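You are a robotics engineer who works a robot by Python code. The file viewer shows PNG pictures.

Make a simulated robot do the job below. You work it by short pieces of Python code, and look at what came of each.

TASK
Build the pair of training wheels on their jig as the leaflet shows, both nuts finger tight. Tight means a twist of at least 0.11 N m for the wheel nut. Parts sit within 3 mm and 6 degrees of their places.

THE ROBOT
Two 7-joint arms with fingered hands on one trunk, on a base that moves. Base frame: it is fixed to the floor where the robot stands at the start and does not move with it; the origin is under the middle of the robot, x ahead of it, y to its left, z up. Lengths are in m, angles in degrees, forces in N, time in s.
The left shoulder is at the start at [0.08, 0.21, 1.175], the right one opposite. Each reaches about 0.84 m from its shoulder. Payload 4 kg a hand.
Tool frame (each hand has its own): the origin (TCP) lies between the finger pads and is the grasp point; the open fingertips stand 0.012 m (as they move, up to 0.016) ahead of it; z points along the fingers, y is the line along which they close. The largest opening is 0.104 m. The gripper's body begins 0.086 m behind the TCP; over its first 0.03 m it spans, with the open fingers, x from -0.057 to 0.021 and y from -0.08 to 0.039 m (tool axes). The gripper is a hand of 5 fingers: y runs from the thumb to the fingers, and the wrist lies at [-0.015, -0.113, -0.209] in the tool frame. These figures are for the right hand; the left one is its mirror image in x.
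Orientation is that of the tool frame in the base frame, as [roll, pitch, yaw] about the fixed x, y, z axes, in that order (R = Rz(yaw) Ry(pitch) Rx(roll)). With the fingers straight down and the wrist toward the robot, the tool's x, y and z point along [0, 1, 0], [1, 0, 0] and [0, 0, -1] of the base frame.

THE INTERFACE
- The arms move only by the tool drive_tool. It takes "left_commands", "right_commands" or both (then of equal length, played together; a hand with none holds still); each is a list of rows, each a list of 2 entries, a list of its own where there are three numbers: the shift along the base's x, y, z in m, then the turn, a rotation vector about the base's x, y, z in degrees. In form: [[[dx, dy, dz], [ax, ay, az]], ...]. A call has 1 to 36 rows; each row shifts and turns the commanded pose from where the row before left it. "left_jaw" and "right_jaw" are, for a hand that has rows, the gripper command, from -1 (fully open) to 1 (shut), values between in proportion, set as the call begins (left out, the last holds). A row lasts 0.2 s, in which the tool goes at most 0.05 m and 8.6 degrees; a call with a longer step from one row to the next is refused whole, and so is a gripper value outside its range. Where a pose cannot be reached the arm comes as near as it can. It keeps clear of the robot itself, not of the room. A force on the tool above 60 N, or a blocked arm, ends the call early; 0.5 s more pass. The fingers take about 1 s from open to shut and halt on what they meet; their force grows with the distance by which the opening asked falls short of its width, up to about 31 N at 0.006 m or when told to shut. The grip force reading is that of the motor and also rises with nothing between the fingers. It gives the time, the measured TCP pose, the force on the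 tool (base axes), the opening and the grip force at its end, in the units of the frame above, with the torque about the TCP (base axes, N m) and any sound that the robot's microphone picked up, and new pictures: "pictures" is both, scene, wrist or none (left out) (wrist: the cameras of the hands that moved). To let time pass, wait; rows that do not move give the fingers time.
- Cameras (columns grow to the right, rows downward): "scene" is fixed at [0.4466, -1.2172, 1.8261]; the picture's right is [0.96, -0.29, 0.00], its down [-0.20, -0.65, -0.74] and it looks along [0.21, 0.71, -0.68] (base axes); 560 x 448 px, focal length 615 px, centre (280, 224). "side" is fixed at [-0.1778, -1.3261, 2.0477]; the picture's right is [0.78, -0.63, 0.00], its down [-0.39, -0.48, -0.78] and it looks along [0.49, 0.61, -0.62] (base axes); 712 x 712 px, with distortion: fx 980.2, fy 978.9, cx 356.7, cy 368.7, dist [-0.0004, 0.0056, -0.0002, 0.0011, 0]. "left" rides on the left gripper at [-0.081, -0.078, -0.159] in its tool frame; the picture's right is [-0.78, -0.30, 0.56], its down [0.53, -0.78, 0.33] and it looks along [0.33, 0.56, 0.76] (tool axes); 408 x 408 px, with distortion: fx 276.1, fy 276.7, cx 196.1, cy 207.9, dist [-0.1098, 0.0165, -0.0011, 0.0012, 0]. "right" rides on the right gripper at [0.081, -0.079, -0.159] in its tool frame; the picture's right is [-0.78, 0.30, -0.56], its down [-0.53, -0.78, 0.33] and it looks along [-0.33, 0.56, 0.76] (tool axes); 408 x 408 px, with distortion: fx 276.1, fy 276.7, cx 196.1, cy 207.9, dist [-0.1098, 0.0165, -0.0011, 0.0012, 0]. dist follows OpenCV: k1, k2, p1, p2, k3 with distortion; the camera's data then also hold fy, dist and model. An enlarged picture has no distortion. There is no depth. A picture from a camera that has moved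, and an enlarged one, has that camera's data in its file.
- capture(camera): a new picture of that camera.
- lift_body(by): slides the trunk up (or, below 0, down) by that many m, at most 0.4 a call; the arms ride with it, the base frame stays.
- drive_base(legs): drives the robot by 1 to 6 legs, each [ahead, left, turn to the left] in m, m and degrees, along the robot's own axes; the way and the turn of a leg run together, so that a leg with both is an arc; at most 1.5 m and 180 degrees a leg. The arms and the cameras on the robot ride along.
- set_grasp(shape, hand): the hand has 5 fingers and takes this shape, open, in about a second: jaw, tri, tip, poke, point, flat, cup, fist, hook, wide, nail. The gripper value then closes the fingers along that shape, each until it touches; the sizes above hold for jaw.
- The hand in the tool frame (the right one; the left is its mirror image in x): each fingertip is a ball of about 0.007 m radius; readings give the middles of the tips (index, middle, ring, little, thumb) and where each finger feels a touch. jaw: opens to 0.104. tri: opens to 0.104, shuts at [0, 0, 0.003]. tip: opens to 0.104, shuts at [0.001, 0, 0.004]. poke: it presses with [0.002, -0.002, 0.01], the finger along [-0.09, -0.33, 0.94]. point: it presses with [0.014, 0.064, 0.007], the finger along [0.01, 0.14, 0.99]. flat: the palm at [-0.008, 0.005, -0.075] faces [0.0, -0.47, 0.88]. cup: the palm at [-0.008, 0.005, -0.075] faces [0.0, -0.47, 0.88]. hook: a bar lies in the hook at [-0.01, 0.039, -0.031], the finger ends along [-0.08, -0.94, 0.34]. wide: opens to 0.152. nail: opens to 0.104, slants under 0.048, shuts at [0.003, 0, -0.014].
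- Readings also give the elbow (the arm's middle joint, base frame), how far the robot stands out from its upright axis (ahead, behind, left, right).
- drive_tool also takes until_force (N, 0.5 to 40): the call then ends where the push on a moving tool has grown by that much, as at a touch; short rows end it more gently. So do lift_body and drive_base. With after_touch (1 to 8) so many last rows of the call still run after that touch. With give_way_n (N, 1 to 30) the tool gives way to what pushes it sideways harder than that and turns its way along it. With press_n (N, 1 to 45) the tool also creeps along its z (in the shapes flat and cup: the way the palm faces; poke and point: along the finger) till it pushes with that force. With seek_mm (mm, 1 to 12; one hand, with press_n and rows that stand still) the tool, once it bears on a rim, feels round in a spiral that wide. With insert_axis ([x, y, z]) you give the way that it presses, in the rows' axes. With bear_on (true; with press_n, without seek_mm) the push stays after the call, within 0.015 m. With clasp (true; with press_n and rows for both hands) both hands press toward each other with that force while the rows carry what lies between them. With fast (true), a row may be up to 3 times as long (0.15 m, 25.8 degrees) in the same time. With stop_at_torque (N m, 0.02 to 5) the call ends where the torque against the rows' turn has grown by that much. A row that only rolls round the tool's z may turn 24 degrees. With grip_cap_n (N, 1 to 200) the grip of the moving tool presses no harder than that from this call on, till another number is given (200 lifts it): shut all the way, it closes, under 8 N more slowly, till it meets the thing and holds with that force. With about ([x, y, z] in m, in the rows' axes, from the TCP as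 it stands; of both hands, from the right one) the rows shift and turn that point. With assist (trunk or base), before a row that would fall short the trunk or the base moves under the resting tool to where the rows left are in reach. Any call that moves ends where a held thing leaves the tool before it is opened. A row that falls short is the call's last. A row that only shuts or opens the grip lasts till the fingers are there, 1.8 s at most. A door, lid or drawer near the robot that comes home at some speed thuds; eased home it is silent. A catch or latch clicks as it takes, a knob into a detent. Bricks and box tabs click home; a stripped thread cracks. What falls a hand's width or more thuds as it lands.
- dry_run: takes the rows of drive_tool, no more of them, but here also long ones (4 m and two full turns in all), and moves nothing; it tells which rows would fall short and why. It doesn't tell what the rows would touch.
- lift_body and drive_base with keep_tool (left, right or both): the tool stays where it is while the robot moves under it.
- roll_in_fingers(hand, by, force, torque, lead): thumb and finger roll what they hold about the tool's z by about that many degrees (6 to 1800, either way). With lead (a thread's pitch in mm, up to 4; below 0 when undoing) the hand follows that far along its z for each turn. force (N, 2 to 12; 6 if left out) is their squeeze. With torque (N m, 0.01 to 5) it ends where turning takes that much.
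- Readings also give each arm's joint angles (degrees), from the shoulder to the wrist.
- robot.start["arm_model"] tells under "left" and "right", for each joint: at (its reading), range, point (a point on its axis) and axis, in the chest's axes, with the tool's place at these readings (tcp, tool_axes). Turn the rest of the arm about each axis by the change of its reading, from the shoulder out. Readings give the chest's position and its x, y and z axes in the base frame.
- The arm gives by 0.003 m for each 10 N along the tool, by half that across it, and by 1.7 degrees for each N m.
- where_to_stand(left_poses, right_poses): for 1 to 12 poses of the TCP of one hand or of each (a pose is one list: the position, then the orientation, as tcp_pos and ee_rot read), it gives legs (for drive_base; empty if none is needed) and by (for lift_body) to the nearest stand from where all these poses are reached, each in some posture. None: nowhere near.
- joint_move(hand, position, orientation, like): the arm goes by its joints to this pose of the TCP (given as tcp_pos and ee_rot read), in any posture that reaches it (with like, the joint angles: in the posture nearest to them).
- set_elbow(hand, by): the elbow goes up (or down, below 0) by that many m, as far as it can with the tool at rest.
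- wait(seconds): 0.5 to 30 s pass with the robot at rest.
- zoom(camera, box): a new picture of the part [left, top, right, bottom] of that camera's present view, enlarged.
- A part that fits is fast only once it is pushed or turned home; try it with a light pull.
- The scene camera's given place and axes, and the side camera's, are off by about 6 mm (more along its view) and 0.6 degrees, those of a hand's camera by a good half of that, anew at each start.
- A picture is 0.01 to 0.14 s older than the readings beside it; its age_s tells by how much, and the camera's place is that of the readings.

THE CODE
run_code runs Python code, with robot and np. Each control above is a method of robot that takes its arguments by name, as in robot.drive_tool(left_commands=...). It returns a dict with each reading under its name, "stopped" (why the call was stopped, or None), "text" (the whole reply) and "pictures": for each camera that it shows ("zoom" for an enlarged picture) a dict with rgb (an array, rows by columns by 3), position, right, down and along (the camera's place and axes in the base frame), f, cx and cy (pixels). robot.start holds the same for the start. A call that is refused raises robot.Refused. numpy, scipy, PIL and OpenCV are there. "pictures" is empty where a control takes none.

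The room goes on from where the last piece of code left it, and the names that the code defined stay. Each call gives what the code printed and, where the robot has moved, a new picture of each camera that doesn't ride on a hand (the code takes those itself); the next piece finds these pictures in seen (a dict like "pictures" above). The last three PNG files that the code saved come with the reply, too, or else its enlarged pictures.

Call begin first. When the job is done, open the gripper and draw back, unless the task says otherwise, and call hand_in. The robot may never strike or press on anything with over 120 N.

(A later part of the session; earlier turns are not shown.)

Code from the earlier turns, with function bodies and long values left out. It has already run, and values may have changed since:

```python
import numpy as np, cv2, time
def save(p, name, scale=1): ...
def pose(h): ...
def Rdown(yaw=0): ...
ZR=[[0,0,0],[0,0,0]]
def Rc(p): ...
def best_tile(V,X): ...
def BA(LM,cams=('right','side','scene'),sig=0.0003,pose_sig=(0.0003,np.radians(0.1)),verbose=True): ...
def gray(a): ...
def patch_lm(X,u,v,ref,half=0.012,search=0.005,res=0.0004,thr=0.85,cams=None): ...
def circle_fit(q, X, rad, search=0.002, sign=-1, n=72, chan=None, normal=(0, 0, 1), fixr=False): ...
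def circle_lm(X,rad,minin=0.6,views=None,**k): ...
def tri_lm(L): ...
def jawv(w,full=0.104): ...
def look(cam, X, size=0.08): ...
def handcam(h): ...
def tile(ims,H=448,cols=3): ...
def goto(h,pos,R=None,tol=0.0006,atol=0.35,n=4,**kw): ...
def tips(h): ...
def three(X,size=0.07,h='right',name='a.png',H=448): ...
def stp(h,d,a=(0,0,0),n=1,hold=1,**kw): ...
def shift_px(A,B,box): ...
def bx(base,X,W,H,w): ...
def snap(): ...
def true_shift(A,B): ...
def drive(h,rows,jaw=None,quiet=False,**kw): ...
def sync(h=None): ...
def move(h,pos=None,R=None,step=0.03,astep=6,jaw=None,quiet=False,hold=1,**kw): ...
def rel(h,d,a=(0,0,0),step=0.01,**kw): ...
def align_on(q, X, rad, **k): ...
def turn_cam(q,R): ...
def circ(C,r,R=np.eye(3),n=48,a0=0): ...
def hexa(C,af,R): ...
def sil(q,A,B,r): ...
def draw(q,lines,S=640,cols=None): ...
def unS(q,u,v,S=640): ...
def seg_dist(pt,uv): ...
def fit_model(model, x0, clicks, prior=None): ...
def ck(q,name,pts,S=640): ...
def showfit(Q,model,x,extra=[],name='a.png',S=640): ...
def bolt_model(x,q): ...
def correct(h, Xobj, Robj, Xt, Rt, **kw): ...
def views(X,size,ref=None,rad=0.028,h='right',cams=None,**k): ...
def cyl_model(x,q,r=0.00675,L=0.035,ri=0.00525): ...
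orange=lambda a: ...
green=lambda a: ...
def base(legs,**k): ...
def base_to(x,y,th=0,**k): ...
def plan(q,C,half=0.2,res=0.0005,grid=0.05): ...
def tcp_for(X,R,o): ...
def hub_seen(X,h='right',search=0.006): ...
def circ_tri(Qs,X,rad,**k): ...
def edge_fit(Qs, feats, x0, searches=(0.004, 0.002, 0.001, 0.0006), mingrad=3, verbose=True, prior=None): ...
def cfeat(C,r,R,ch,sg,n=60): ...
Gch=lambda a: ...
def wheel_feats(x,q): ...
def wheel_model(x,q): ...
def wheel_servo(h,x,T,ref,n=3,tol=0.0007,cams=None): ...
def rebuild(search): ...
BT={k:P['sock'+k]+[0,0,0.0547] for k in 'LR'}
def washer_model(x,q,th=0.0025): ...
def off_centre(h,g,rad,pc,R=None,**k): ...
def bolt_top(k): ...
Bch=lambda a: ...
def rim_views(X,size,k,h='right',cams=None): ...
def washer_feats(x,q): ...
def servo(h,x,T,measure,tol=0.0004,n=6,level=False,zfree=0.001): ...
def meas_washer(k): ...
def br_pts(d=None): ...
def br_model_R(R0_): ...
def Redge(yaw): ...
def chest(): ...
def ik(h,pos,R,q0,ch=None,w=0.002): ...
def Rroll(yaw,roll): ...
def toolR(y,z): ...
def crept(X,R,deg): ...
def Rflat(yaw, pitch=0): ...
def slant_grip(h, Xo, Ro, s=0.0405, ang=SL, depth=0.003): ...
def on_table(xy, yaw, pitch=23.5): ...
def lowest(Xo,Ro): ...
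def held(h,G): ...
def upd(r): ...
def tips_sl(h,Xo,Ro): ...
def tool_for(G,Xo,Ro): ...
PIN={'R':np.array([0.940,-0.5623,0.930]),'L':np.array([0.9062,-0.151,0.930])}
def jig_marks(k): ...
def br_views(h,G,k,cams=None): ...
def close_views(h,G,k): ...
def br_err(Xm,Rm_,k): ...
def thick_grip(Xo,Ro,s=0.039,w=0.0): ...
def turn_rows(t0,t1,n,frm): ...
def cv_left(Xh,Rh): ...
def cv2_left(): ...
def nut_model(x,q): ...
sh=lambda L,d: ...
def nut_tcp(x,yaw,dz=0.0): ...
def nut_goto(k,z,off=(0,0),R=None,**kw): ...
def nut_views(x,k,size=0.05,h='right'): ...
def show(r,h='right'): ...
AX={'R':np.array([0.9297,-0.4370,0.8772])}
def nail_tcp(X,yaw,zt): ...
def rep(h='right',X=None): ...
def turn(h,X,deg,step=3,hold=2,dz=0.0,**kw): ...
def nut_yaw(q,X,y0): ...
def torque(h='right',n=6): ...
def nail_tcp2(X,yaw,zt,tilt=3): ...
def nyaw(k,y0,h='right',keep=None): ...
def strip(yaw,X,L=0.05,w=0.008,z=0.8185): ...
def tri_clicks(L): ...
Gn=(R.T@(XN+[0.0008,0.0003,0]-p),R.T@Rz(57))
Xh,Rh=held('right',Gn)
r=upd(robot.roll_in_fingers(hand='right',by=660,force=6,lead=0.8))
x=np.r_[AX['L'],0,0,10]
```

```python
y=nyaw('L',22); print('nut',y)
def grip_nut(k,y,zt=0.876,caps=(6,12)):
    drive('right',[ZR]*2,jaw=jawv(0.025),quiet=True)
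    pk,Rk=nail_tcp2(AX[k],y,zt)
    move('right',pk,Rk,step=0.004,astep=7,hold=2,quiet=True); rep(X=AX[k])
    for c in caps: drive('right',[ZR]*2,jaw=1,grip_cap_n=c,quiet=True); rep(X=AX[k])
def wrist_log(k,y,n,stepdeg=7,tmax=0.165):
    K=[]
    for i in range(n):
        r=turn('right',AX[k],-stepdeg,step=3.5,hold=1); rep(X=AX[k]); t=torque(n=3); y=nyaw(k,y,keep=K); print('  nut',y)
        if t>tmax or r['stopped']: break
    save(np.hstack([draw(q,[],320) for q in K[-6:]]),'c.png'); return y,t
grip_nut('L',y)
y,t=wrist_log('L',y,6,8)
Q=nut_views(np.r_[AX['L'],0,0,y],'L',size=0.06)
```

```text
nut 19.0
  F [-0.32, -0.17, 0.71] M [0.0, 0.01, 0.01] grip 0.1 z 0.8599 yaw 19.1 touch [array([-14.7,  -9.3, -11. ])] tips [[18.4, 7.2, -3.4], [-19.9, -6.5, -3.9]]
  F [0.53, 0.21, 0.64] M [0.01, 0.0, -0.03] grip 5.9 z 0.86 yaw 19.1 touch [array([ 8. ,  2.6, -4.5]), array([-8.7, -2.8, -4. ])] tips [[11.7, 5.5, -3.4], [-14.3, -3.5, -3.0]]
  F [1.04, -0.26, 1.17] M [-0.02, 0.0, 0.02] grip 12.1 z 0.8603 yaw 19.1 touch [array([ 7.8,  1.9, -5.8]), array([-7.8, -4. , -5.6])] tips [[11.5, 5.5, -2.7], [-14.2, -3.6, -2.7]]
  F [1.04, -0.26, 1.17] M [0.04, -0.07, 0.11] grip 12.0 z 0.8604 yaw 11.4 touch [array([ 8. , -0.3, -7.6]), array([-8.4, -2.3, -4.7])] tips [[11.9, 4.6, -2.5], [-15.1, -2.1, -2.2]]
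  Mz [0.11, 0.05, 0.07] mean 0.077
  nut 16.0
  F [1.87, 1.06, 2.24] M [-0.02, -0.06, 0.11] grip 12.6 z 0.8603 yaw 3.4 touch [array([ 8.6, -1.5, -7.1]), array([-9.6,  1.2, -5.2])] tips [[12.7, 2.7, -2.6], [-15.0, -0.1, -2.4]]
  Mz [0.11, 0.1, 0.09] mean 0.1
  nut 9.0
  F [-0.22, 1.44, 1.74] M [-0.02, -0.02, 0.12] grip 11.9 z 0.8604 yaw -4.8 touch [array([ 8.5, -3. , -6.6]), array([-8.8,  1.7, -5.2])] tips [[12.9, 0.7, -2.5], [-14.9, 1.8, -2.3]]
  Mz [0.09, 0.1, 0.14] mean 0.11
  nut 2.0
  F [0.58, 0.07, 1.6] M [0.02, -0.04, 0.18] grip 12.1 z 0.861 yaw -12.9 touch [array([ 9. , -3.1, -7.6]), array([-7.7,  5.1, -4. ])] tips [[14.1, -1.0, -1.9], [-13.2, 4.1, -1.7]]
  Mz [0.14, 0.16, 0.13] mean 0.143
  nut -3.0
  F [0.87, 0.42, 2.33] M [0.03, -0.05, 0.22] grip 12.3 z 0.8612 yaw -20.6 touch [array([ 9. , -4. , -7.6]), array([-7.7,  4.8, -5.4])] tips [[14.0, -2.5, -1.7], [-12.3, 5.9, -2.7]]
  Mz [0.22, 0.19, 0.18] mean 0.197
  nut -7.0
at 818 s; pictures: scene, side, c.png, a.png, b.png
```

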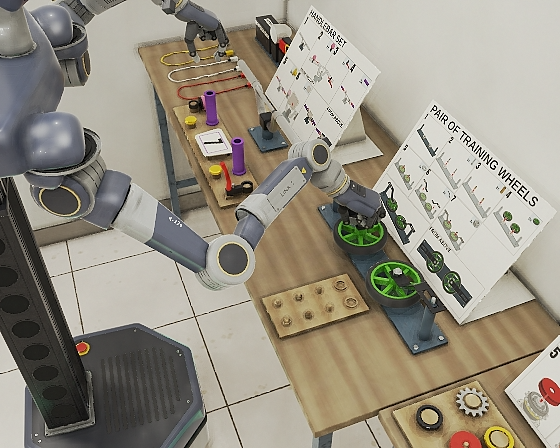

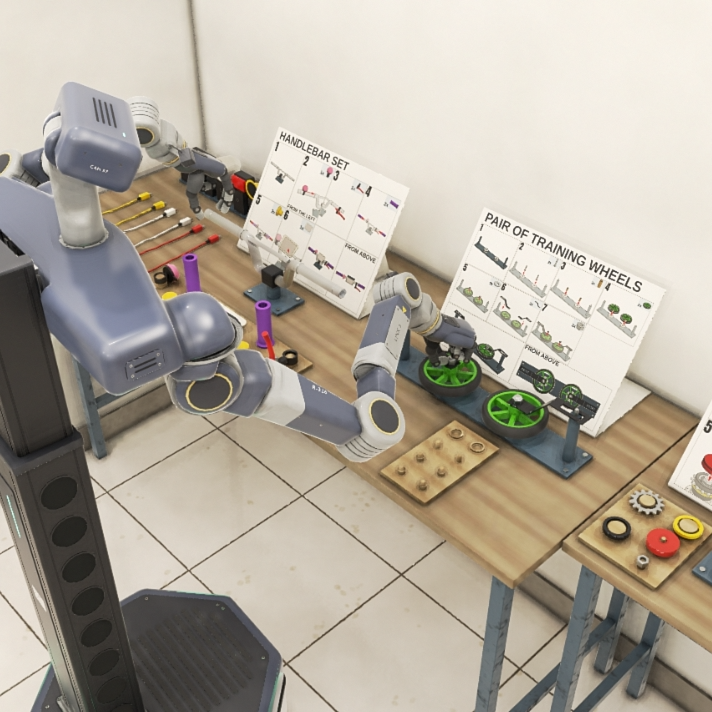

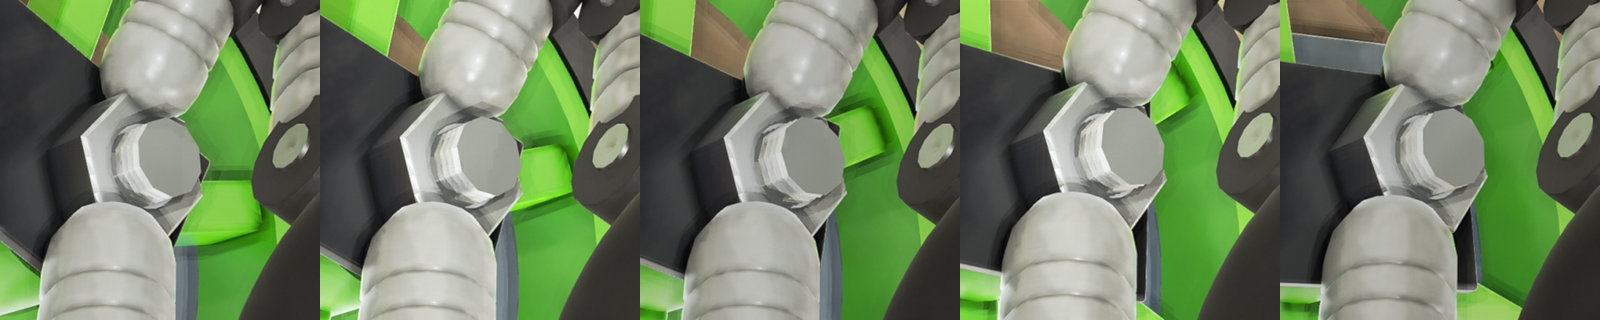

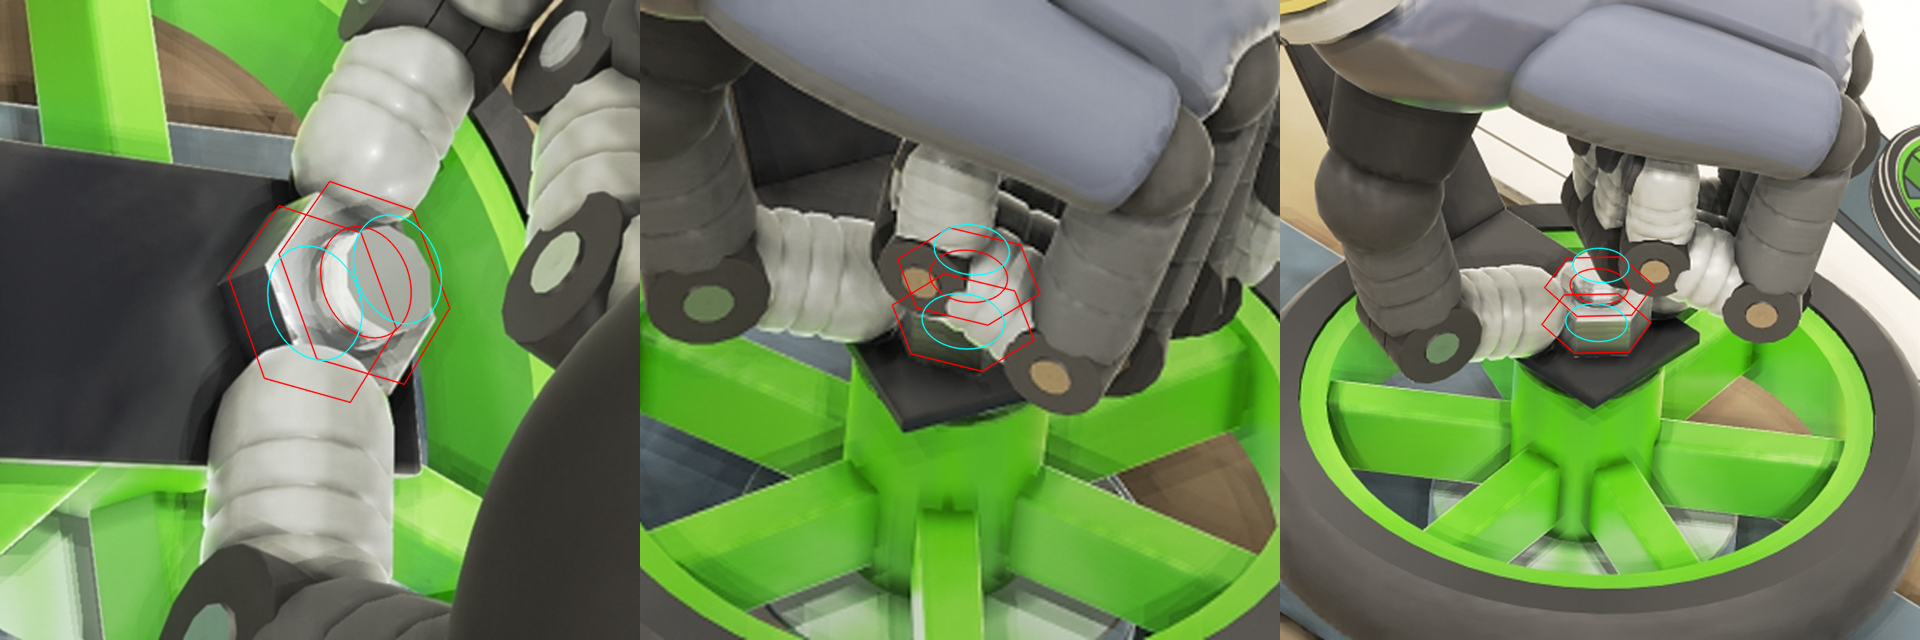

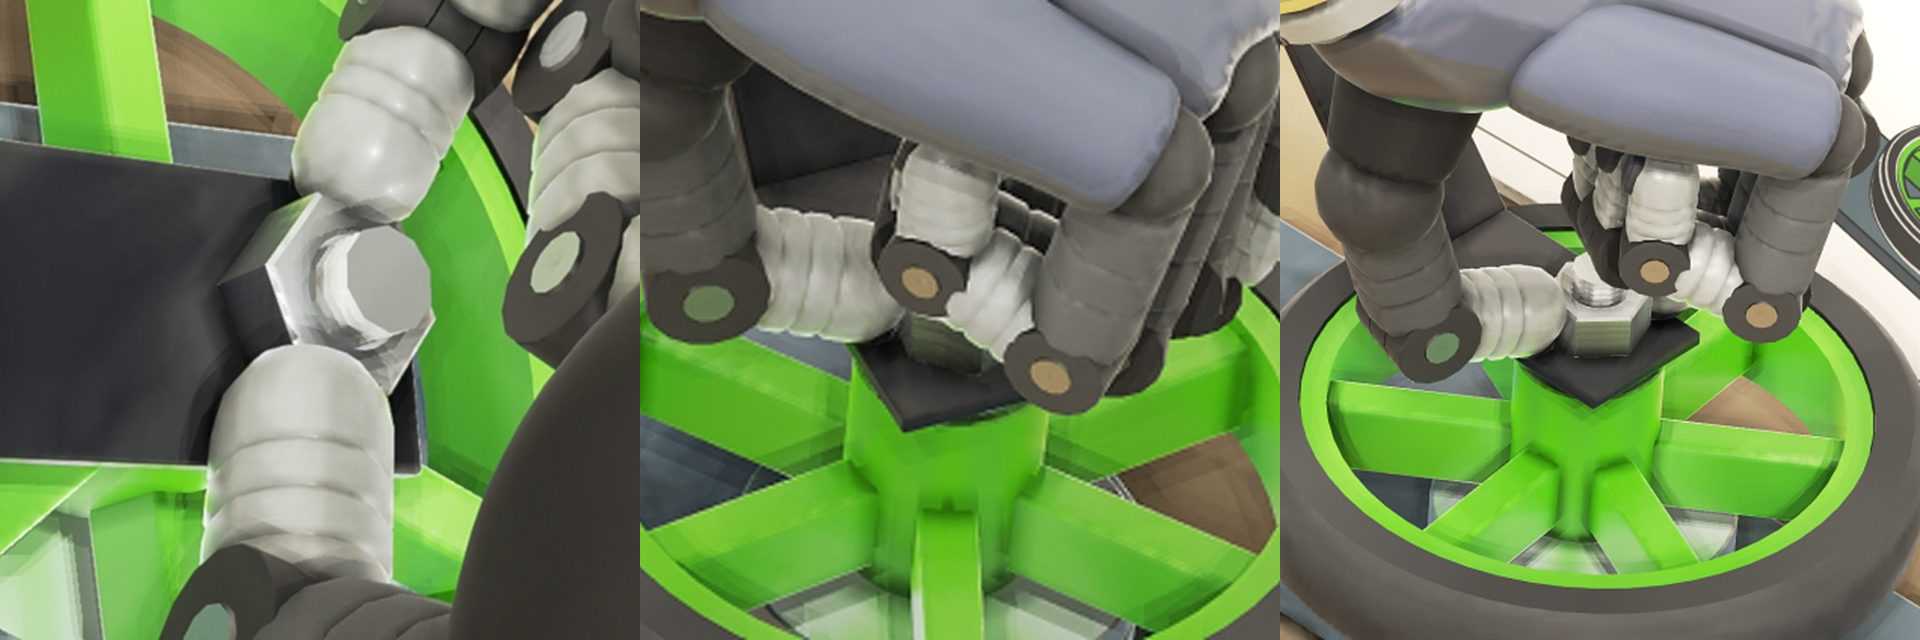

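```python
drive('right',[ZR]*2,jaw=jawv(0.026),quiet=True); sync()
rel('right',[0,0,0.003],step=0.003,quiet=True)
y=nyaw('L',-3); print('nut',y)
AX['L']=np.array([0.9168,-0.2734,0.877])
grip_nut('L',y-2,zt=0.8778,caps=(6,13))
y,t=wrist_log('L',y,5,5,tmax=0.16)
Q=nut_views(np.r_[AX['L'],0,0,y],'L',size=0.06)
```

```text
nut -6.0
  F [0.21, 0.17, -0.27] M [0.03, -0.01, 0.0] grip 0.0 z 0.8629 yaw -8.2 touch [] tips [[20.2, -2.5, 0.5], [-20.9, 3.9, -0.2]]
  F [0.26, 0.05, 0.09] M [-0.01, 0.03, 0.03] grip 6.2 z 0.8632 yaw -7.8 touch [array([ 8.9, -3.2, -3.2]), array([-7.4, -0.2, -4. ])] tips [[13.5, -1.4, -0.3], [-14.2, 3.2, 1.7]]
  F [0.77, -1.02, 1.42] M [-0.02, 0.05, -0.04] grip 12.5 z 0.8637 yaw -7.8 touch [array([ 8.8, -3.7, -4.6]), array([-8.2, -1.1, -4.5])] tips [[13.9, -0.4, 0.5], [-13.3, 2.7, 0.3]]
  F [0.77, -1.02, 1.42] M [-0.03, 0.02, 0.08] grip 13.1 z 0.8632 yaw -13.0 touch [array([ 8.4, -5.1, -5.4]), array([-9. ,  0.6, -4.9])] tips [[13.9, -2.7, -0.0], [-13.9, 0.9, 0.4]]
  Mz [0.07, 0.07, 0.05] mean 0.063
  nut -6.0
  F [0.52, 0.61, 1.66] M [-0.02, -0.01, 0.09] grip 13.4 z 0.8642 yaw -17.8 touch [array([ 6.9, -5.2, -4.7]), array([-9. ,  4.8, -4.7])] tips [[12.9, -2.4, 1.0], [-14.6, 2.7, 1.4]]
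  Mz [0.15, 0.13, 0.15] mean 0.143
  nut -9.0
  F [0.68, 1.24, 1.71] M [0.02, -0.03, 0.17] grip 13.4 z 0.8644 yaw -22.5 touch [array([ 6.1, -5.6, -5.5]), array([-8.6,  5.2, -4.2])] tips [[12.5, -3.4, 1.2], [-14.5, 3.9, 1.6]]
  Mz [0.16, 0.18, 0.14] mean 0.16
  nut -12.0
  F [0.16, -0.22, 2.36] M [0.03, 0.01, 0.2] grip 13.2 z 0.8635 yaw -27.8 touch [array([ 7.1, -5.9, -4.5]), array([-7.4,  5.8, -5.5])] tips [[12.5, -4.5, 0.4], [-13.8, 5.2, 0.5]]
  Mz [0.18, 0.19, 0.18] mean 0.183
  nut -19.0
at 831 s; pictures: scene, side, c.png, a.png, b.png
```

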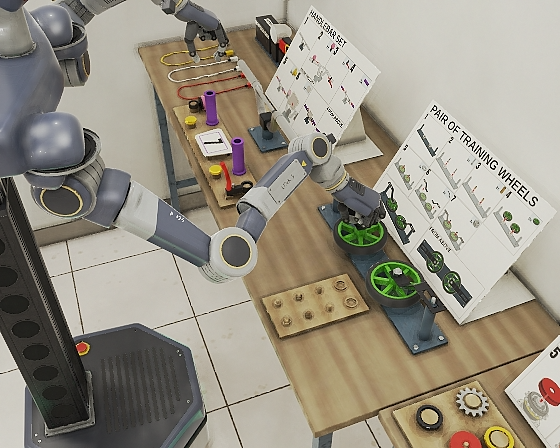

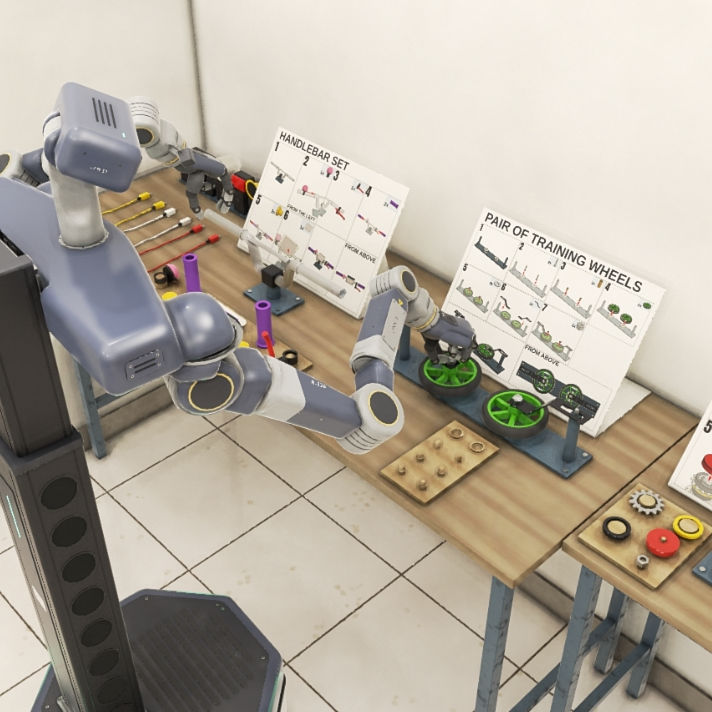

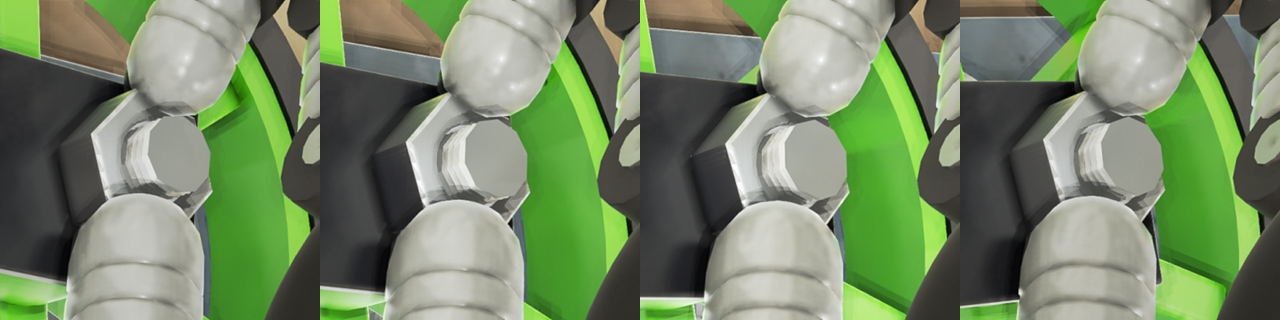

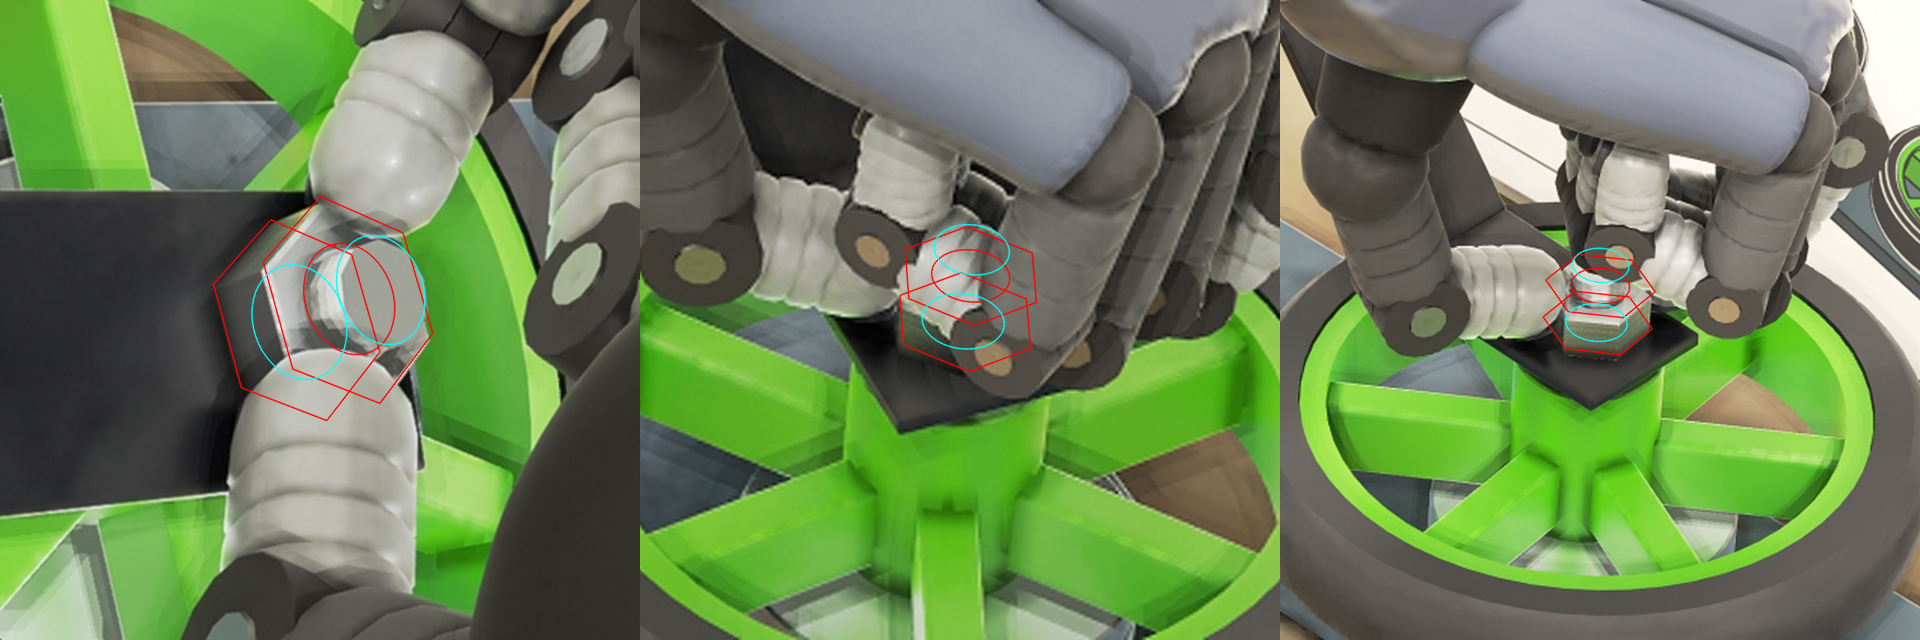

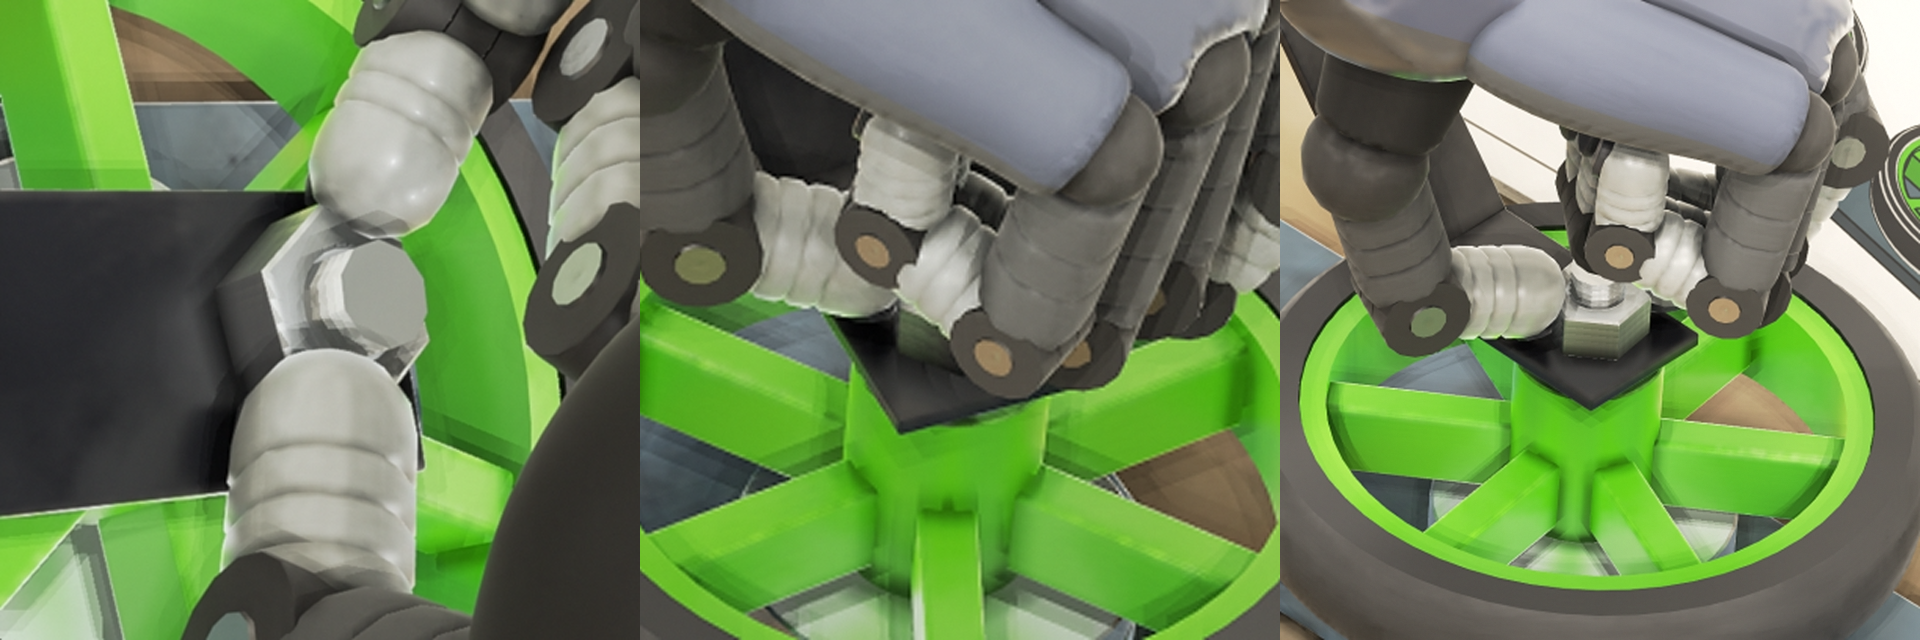

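```python
torque(n=5); rep(X=AX['L'])
drive('right',[ZR]*3,jaw=jawv(0.028),quiet=True); rep(X=AX['L']); print(nyaw('L',-14))
sync(); p,R=pose('right')
move('right',p+[0,0,0.014],R,step=0.004,quiet=True)
move('right',p+[-0.01,-0.015,0.07],Rdown(0),step=0.012,astep=4,quiet=True); print(nyaw('L',-14))
move('right',np.array([0.80,-0.37,1.0]),Rdown(0),step=0.03,jaw=-1)
qr=look('right',np.array([0.923,-0.355,0.87]),0.5)
move('right',np.array([0.60,-0.50,1.06]),Rdown(0),step=0.04)
Q=[look(c,np.array([0.923,-0.355,0.875]),s) for c,s in(('scene',0.5),('side',0.5))]
save(np.hstack([draw(qr,[],900)]),'c.png'); save(draw(Q[0],[],1000),'a.png'); save(draw(Q[1],[],1000),'b.png')
```

```text
Mz [0.17, 0.19, 0.18, 0.16, 0.19] mean 0.178
  F [-1.73, -0.35, 1.83] M [0.02, 0.01, 0.19] grip 12.9 z 0.8641 yaw -27.8 touch [array([ 6. , -7.2, -4.5]), array([-6.6,  6.4, -4.4])] tips [[12.5, -5.1, 1.0], [-12.9, 7.1, 1.1]]
  F [0.01, -0.16, 0.53] M [-0.01, 0.0, 0.02] grip 0.1 z 0.8629 yaw -28.2 touch [] tips [[18.4, -12.0, 0.1], [-19.4, 8.6, -0.8]]
-18.0
-19.0
[right] t=839.4 pos=[ 0.7988 -0.3691  1.0007] rot=[-179.6, -0.5, 90.1] F=[-0.6, -0.6, -0.2] M=[-0.02, 0.02, 0.0] open=0.1008 grip=0.2 stopped=None
[right] t=841.8 pos=[ 0.5991 -0.5016  1.059 ] rot=[-179.8, 0.0, 90.0] F=[-0.1, 0.5, 0.6] M=[0.05, -0.04, -0.01] open=0.1007 grip=0.0 stopped=None
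at 842 s; pictures: scene, side, c.png, a.png, b.png
```

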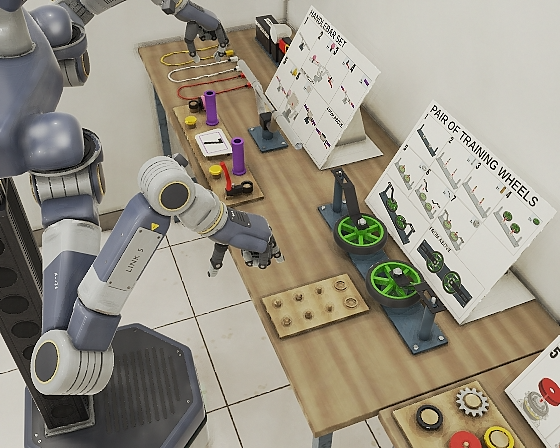

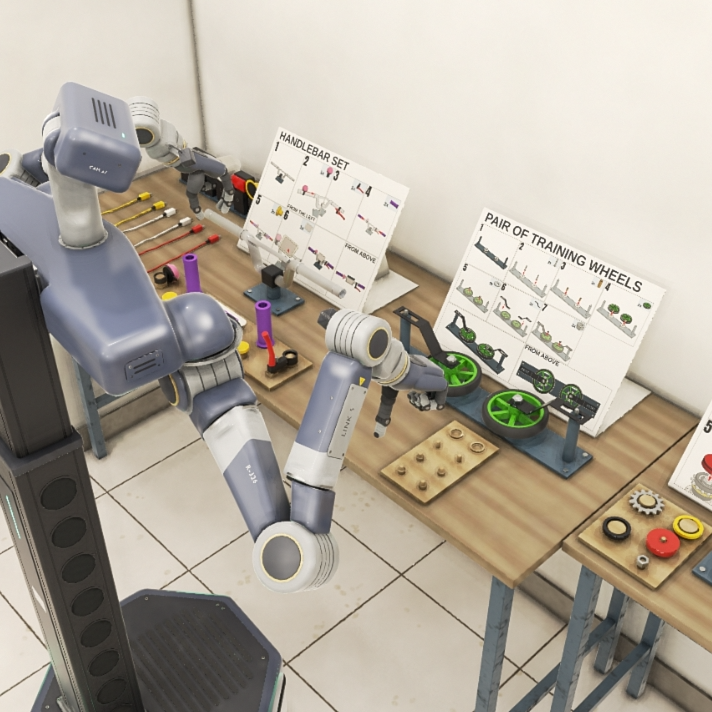

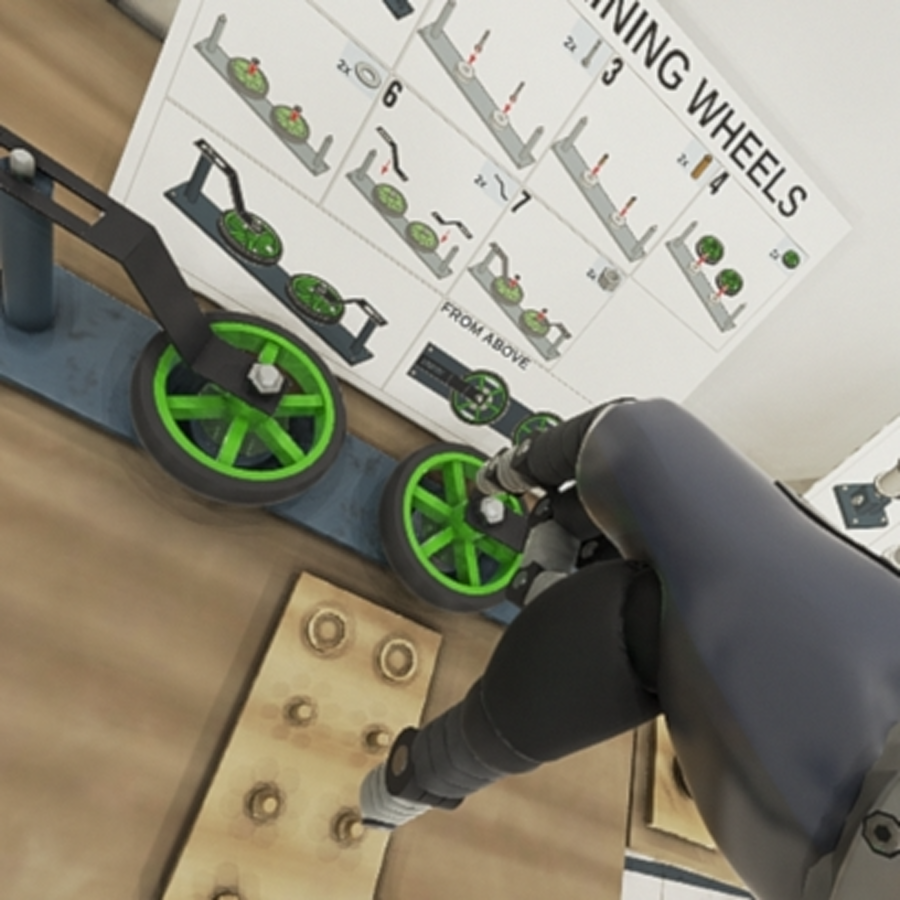

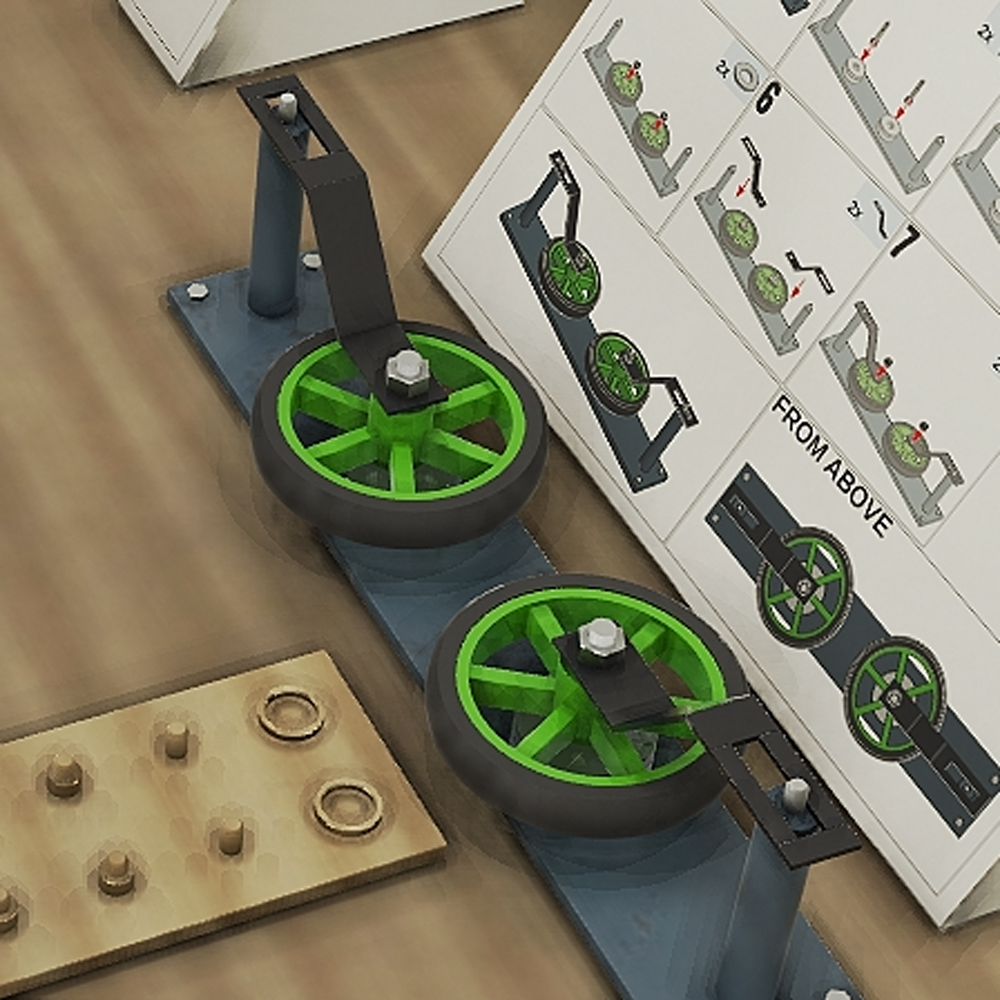

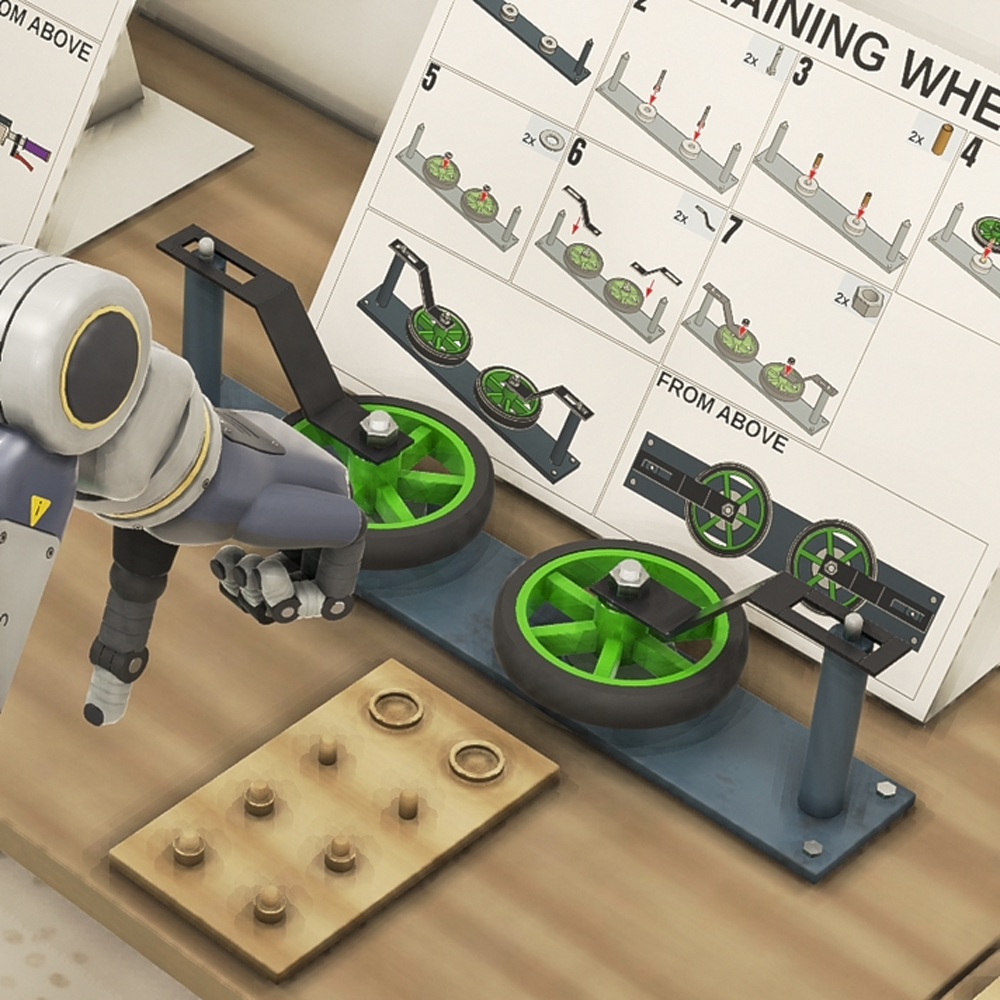

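```python
r=robot.drive_tool(left_commands=[[[0,0,0],[0,0,0]]]*5,left_jaw=-1)
print(r['text'][:1500])
from PIL import Image
import numpy as np
def proj(p,X):
    d=np.array(X)-np.array(p['position'])
    return p['cx']+p['f']*d@np.array(p['right'])/(d@np.array(p['along'])), p['cy']+p['f']*d@np.array(p['down'])/(d@np.array(p['along']))
ims=[]
for cam in ['scene','side']:
    p=robot.capture(camera=cam)['pictures'][cam]
    u,v=proj(p,(0.923,-0.355,0.85))
    s=55 if cam=='scene' else 75
    z=robot.zoom(camera=cam,box=[int(u-s),int(v-s),int(u+s),int(v+s)])['pictures']['zoom']
    Image.fromarray(np.array(z['rgb']).astype('uint8')).save(f'final_{cam}.png')
    a=np.array(robot.start['pictures'][cam]['rgb']).astype('uint8') if cam in robot.start['pictures'] else None
    if a is not None:
        ims.append(np.hstack([a,np.array(p['rgb']).astype('uint8')]))
W=max(i.shape[1] for i in ims)
Image.fromarray(np.vstack([np.pad(i,((0,0),(0,W-i.shape[1]),(0,0))) for i in ims])).save('final_cmp.png')
```

```text
t: 847.8
left_tcp_pos: [0.6682, 0.1608, 1.0998]
left_ee_rot: [-179.9, -0.1, 90.0]
left_ft_force: [-0.8, 0.2, -0.1]
left_mean force: [-0.08, -0.09, 0.02]
left_moment: [0.01, 0.01, 0.02]
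left_opening: 0.0955
left_finger_force: 0.1
left_shape: tri
left_fingertips: [[-0.0084, 0.0589, 0.0034], [0.0085, 0.0589, 0.0048], [0.0247, -0.0085, -0.0555], [0.0367, -0.0075, -0.0618], [0.0001, -0.0593, 0.0027]]
left_joint angles: [79.6, 91.2, -56.2, 118.9, 84.1, -90.3, 38.1]
left_elbow: [0.3758, 0.3786, 1.171]
right_tcp_pos: [0.5994, -0.5016, 1.0589]
right_ee_rot: [-179.8, 0.0, 90.0]
right_ft_force: [0.2, -0.1, -0.8]
right_mean force: [0.05, -0.11, -0.05]
right_moment: [0.0, 0.0, -0.01]
right_opening: 0.1007
right_finger_force: 0.1
right_shape: nail
right_fingertips: [[0.0, 0.0573, 0.0027], [-0.0078, -0.0029, -0.0473], [-0.0248, -0.0063, -0.0543], [-0.036, -0.0077, -0.0623], [0.0, -0.0588, 0.0028]]
right_joint angles: [94.1, 67.2, -47.1, 124.1, 79.2, -102.3, 15.1]
right_elbow: [0.3065, -0.6115, 1.0486]
left joints allow a turn about the tool's z of: [120.0, -30.0]
trunk travel left (down, up): [-0.552, 0.288]
robot x, y, heading: [0.2586, -0.133, 0.0]
stands out: [0.486, 0.27, 0.576, 0.545]
chest position: [0.2598, -0.1317, 1.1768]
chest axes: [[1.0, 0.0, -0.0014], [0.0, 1.0, 0.0001], [0.0014, -0.0001, 1.0]]
at 849 s; pictures: scene, side, final_scene.png, final_side.png, final_cmp.png
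```

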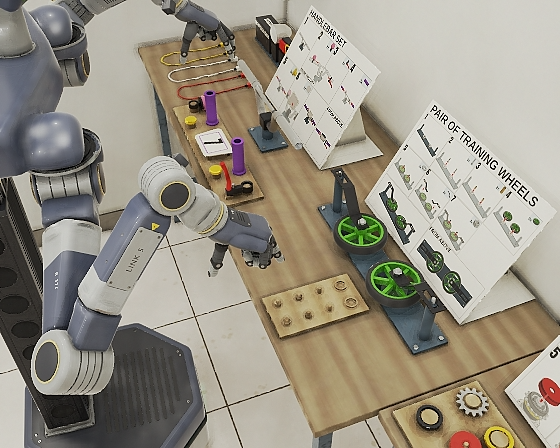

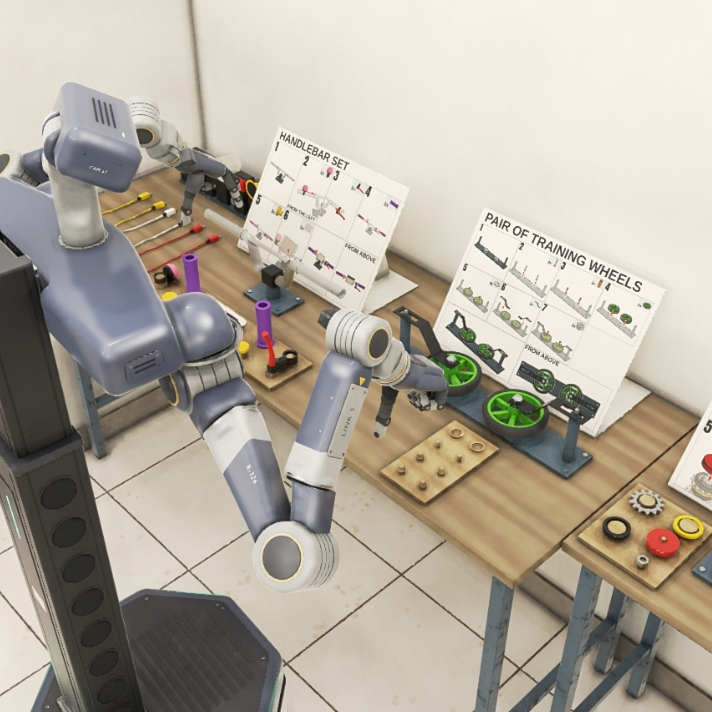

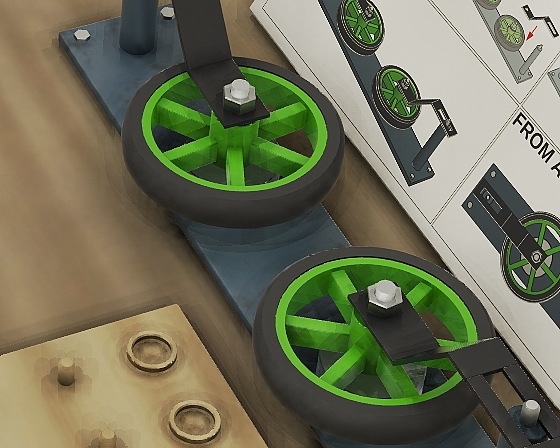

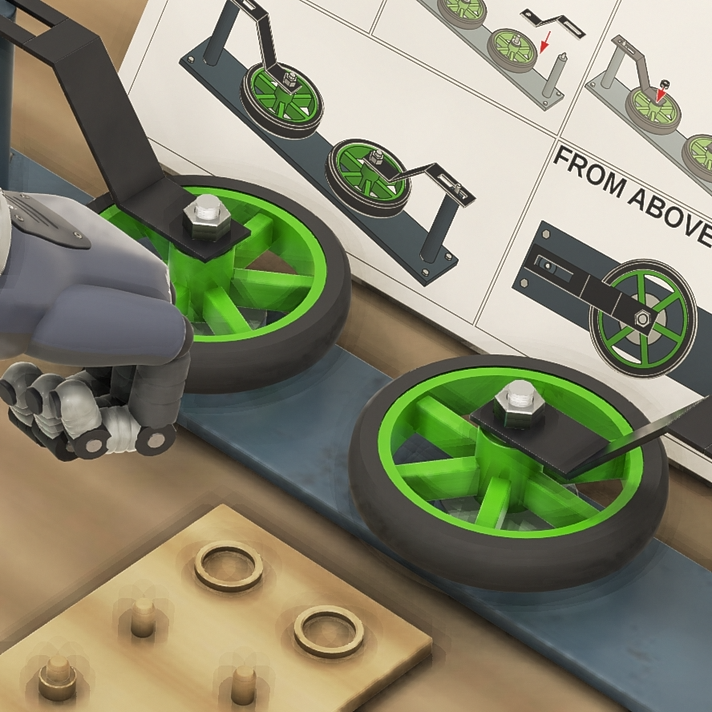

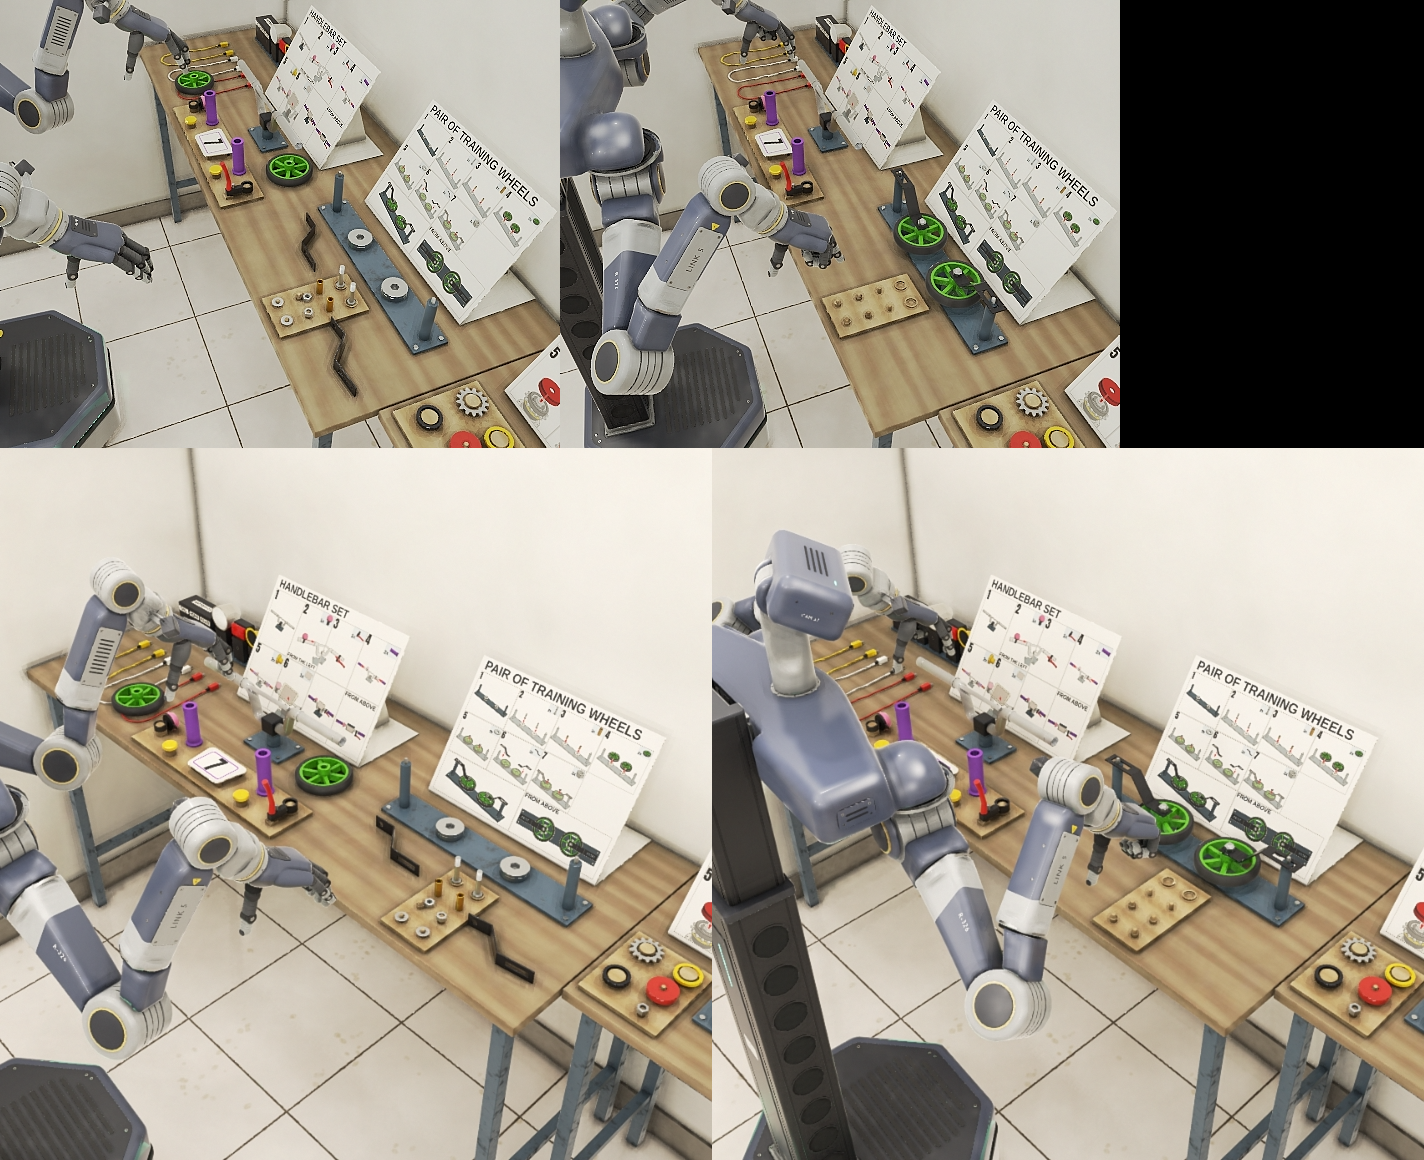

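```python
def zz(cam,X,s):
    p=robot.capture(camera=cam)['pictures'][cam]
    u,v=proj(p,X)
    z=robot.zoom(camera=cam,box=[int(u-s),int(v-s),int(u+s),int(v+s)])['pictures']['zoom']
    return np.array(z['rgb']).astype('uint8')
print(PIN, AX)
a=[zz('side',(0.94,-0.55,0.90),60),zz('side',(0.905,-0.17,0.90),60)]
Image.fromarray(np.hstack(a)).save('f1.png')
a=[zz('scene',(0.94,-0.55,0.90),45),zz('scene',(0.905,-0.17,0.90),45)]
Image.fromarray(np.hstack(a)).save('f2.png')
z=robot.zoom(camera='side',box=[435,200,675,440])['pictures']['zoom']
Image.fromarray(np.array(z['rgb']).astype('uint8')).save('f3.png')
```

```text
{'R': array([ 0.94  , -0.5623,  0.93  ]), 'L': array([ 0.9062, -0.151 ,  0.93  ])} {'R': array([ 0.93 , -0.437,  0.877]), 'L': array([ 0.9168, -0.2734,  0.877 ])}
at 853 s; pictures: f1.png, f2.png, f3.png
```

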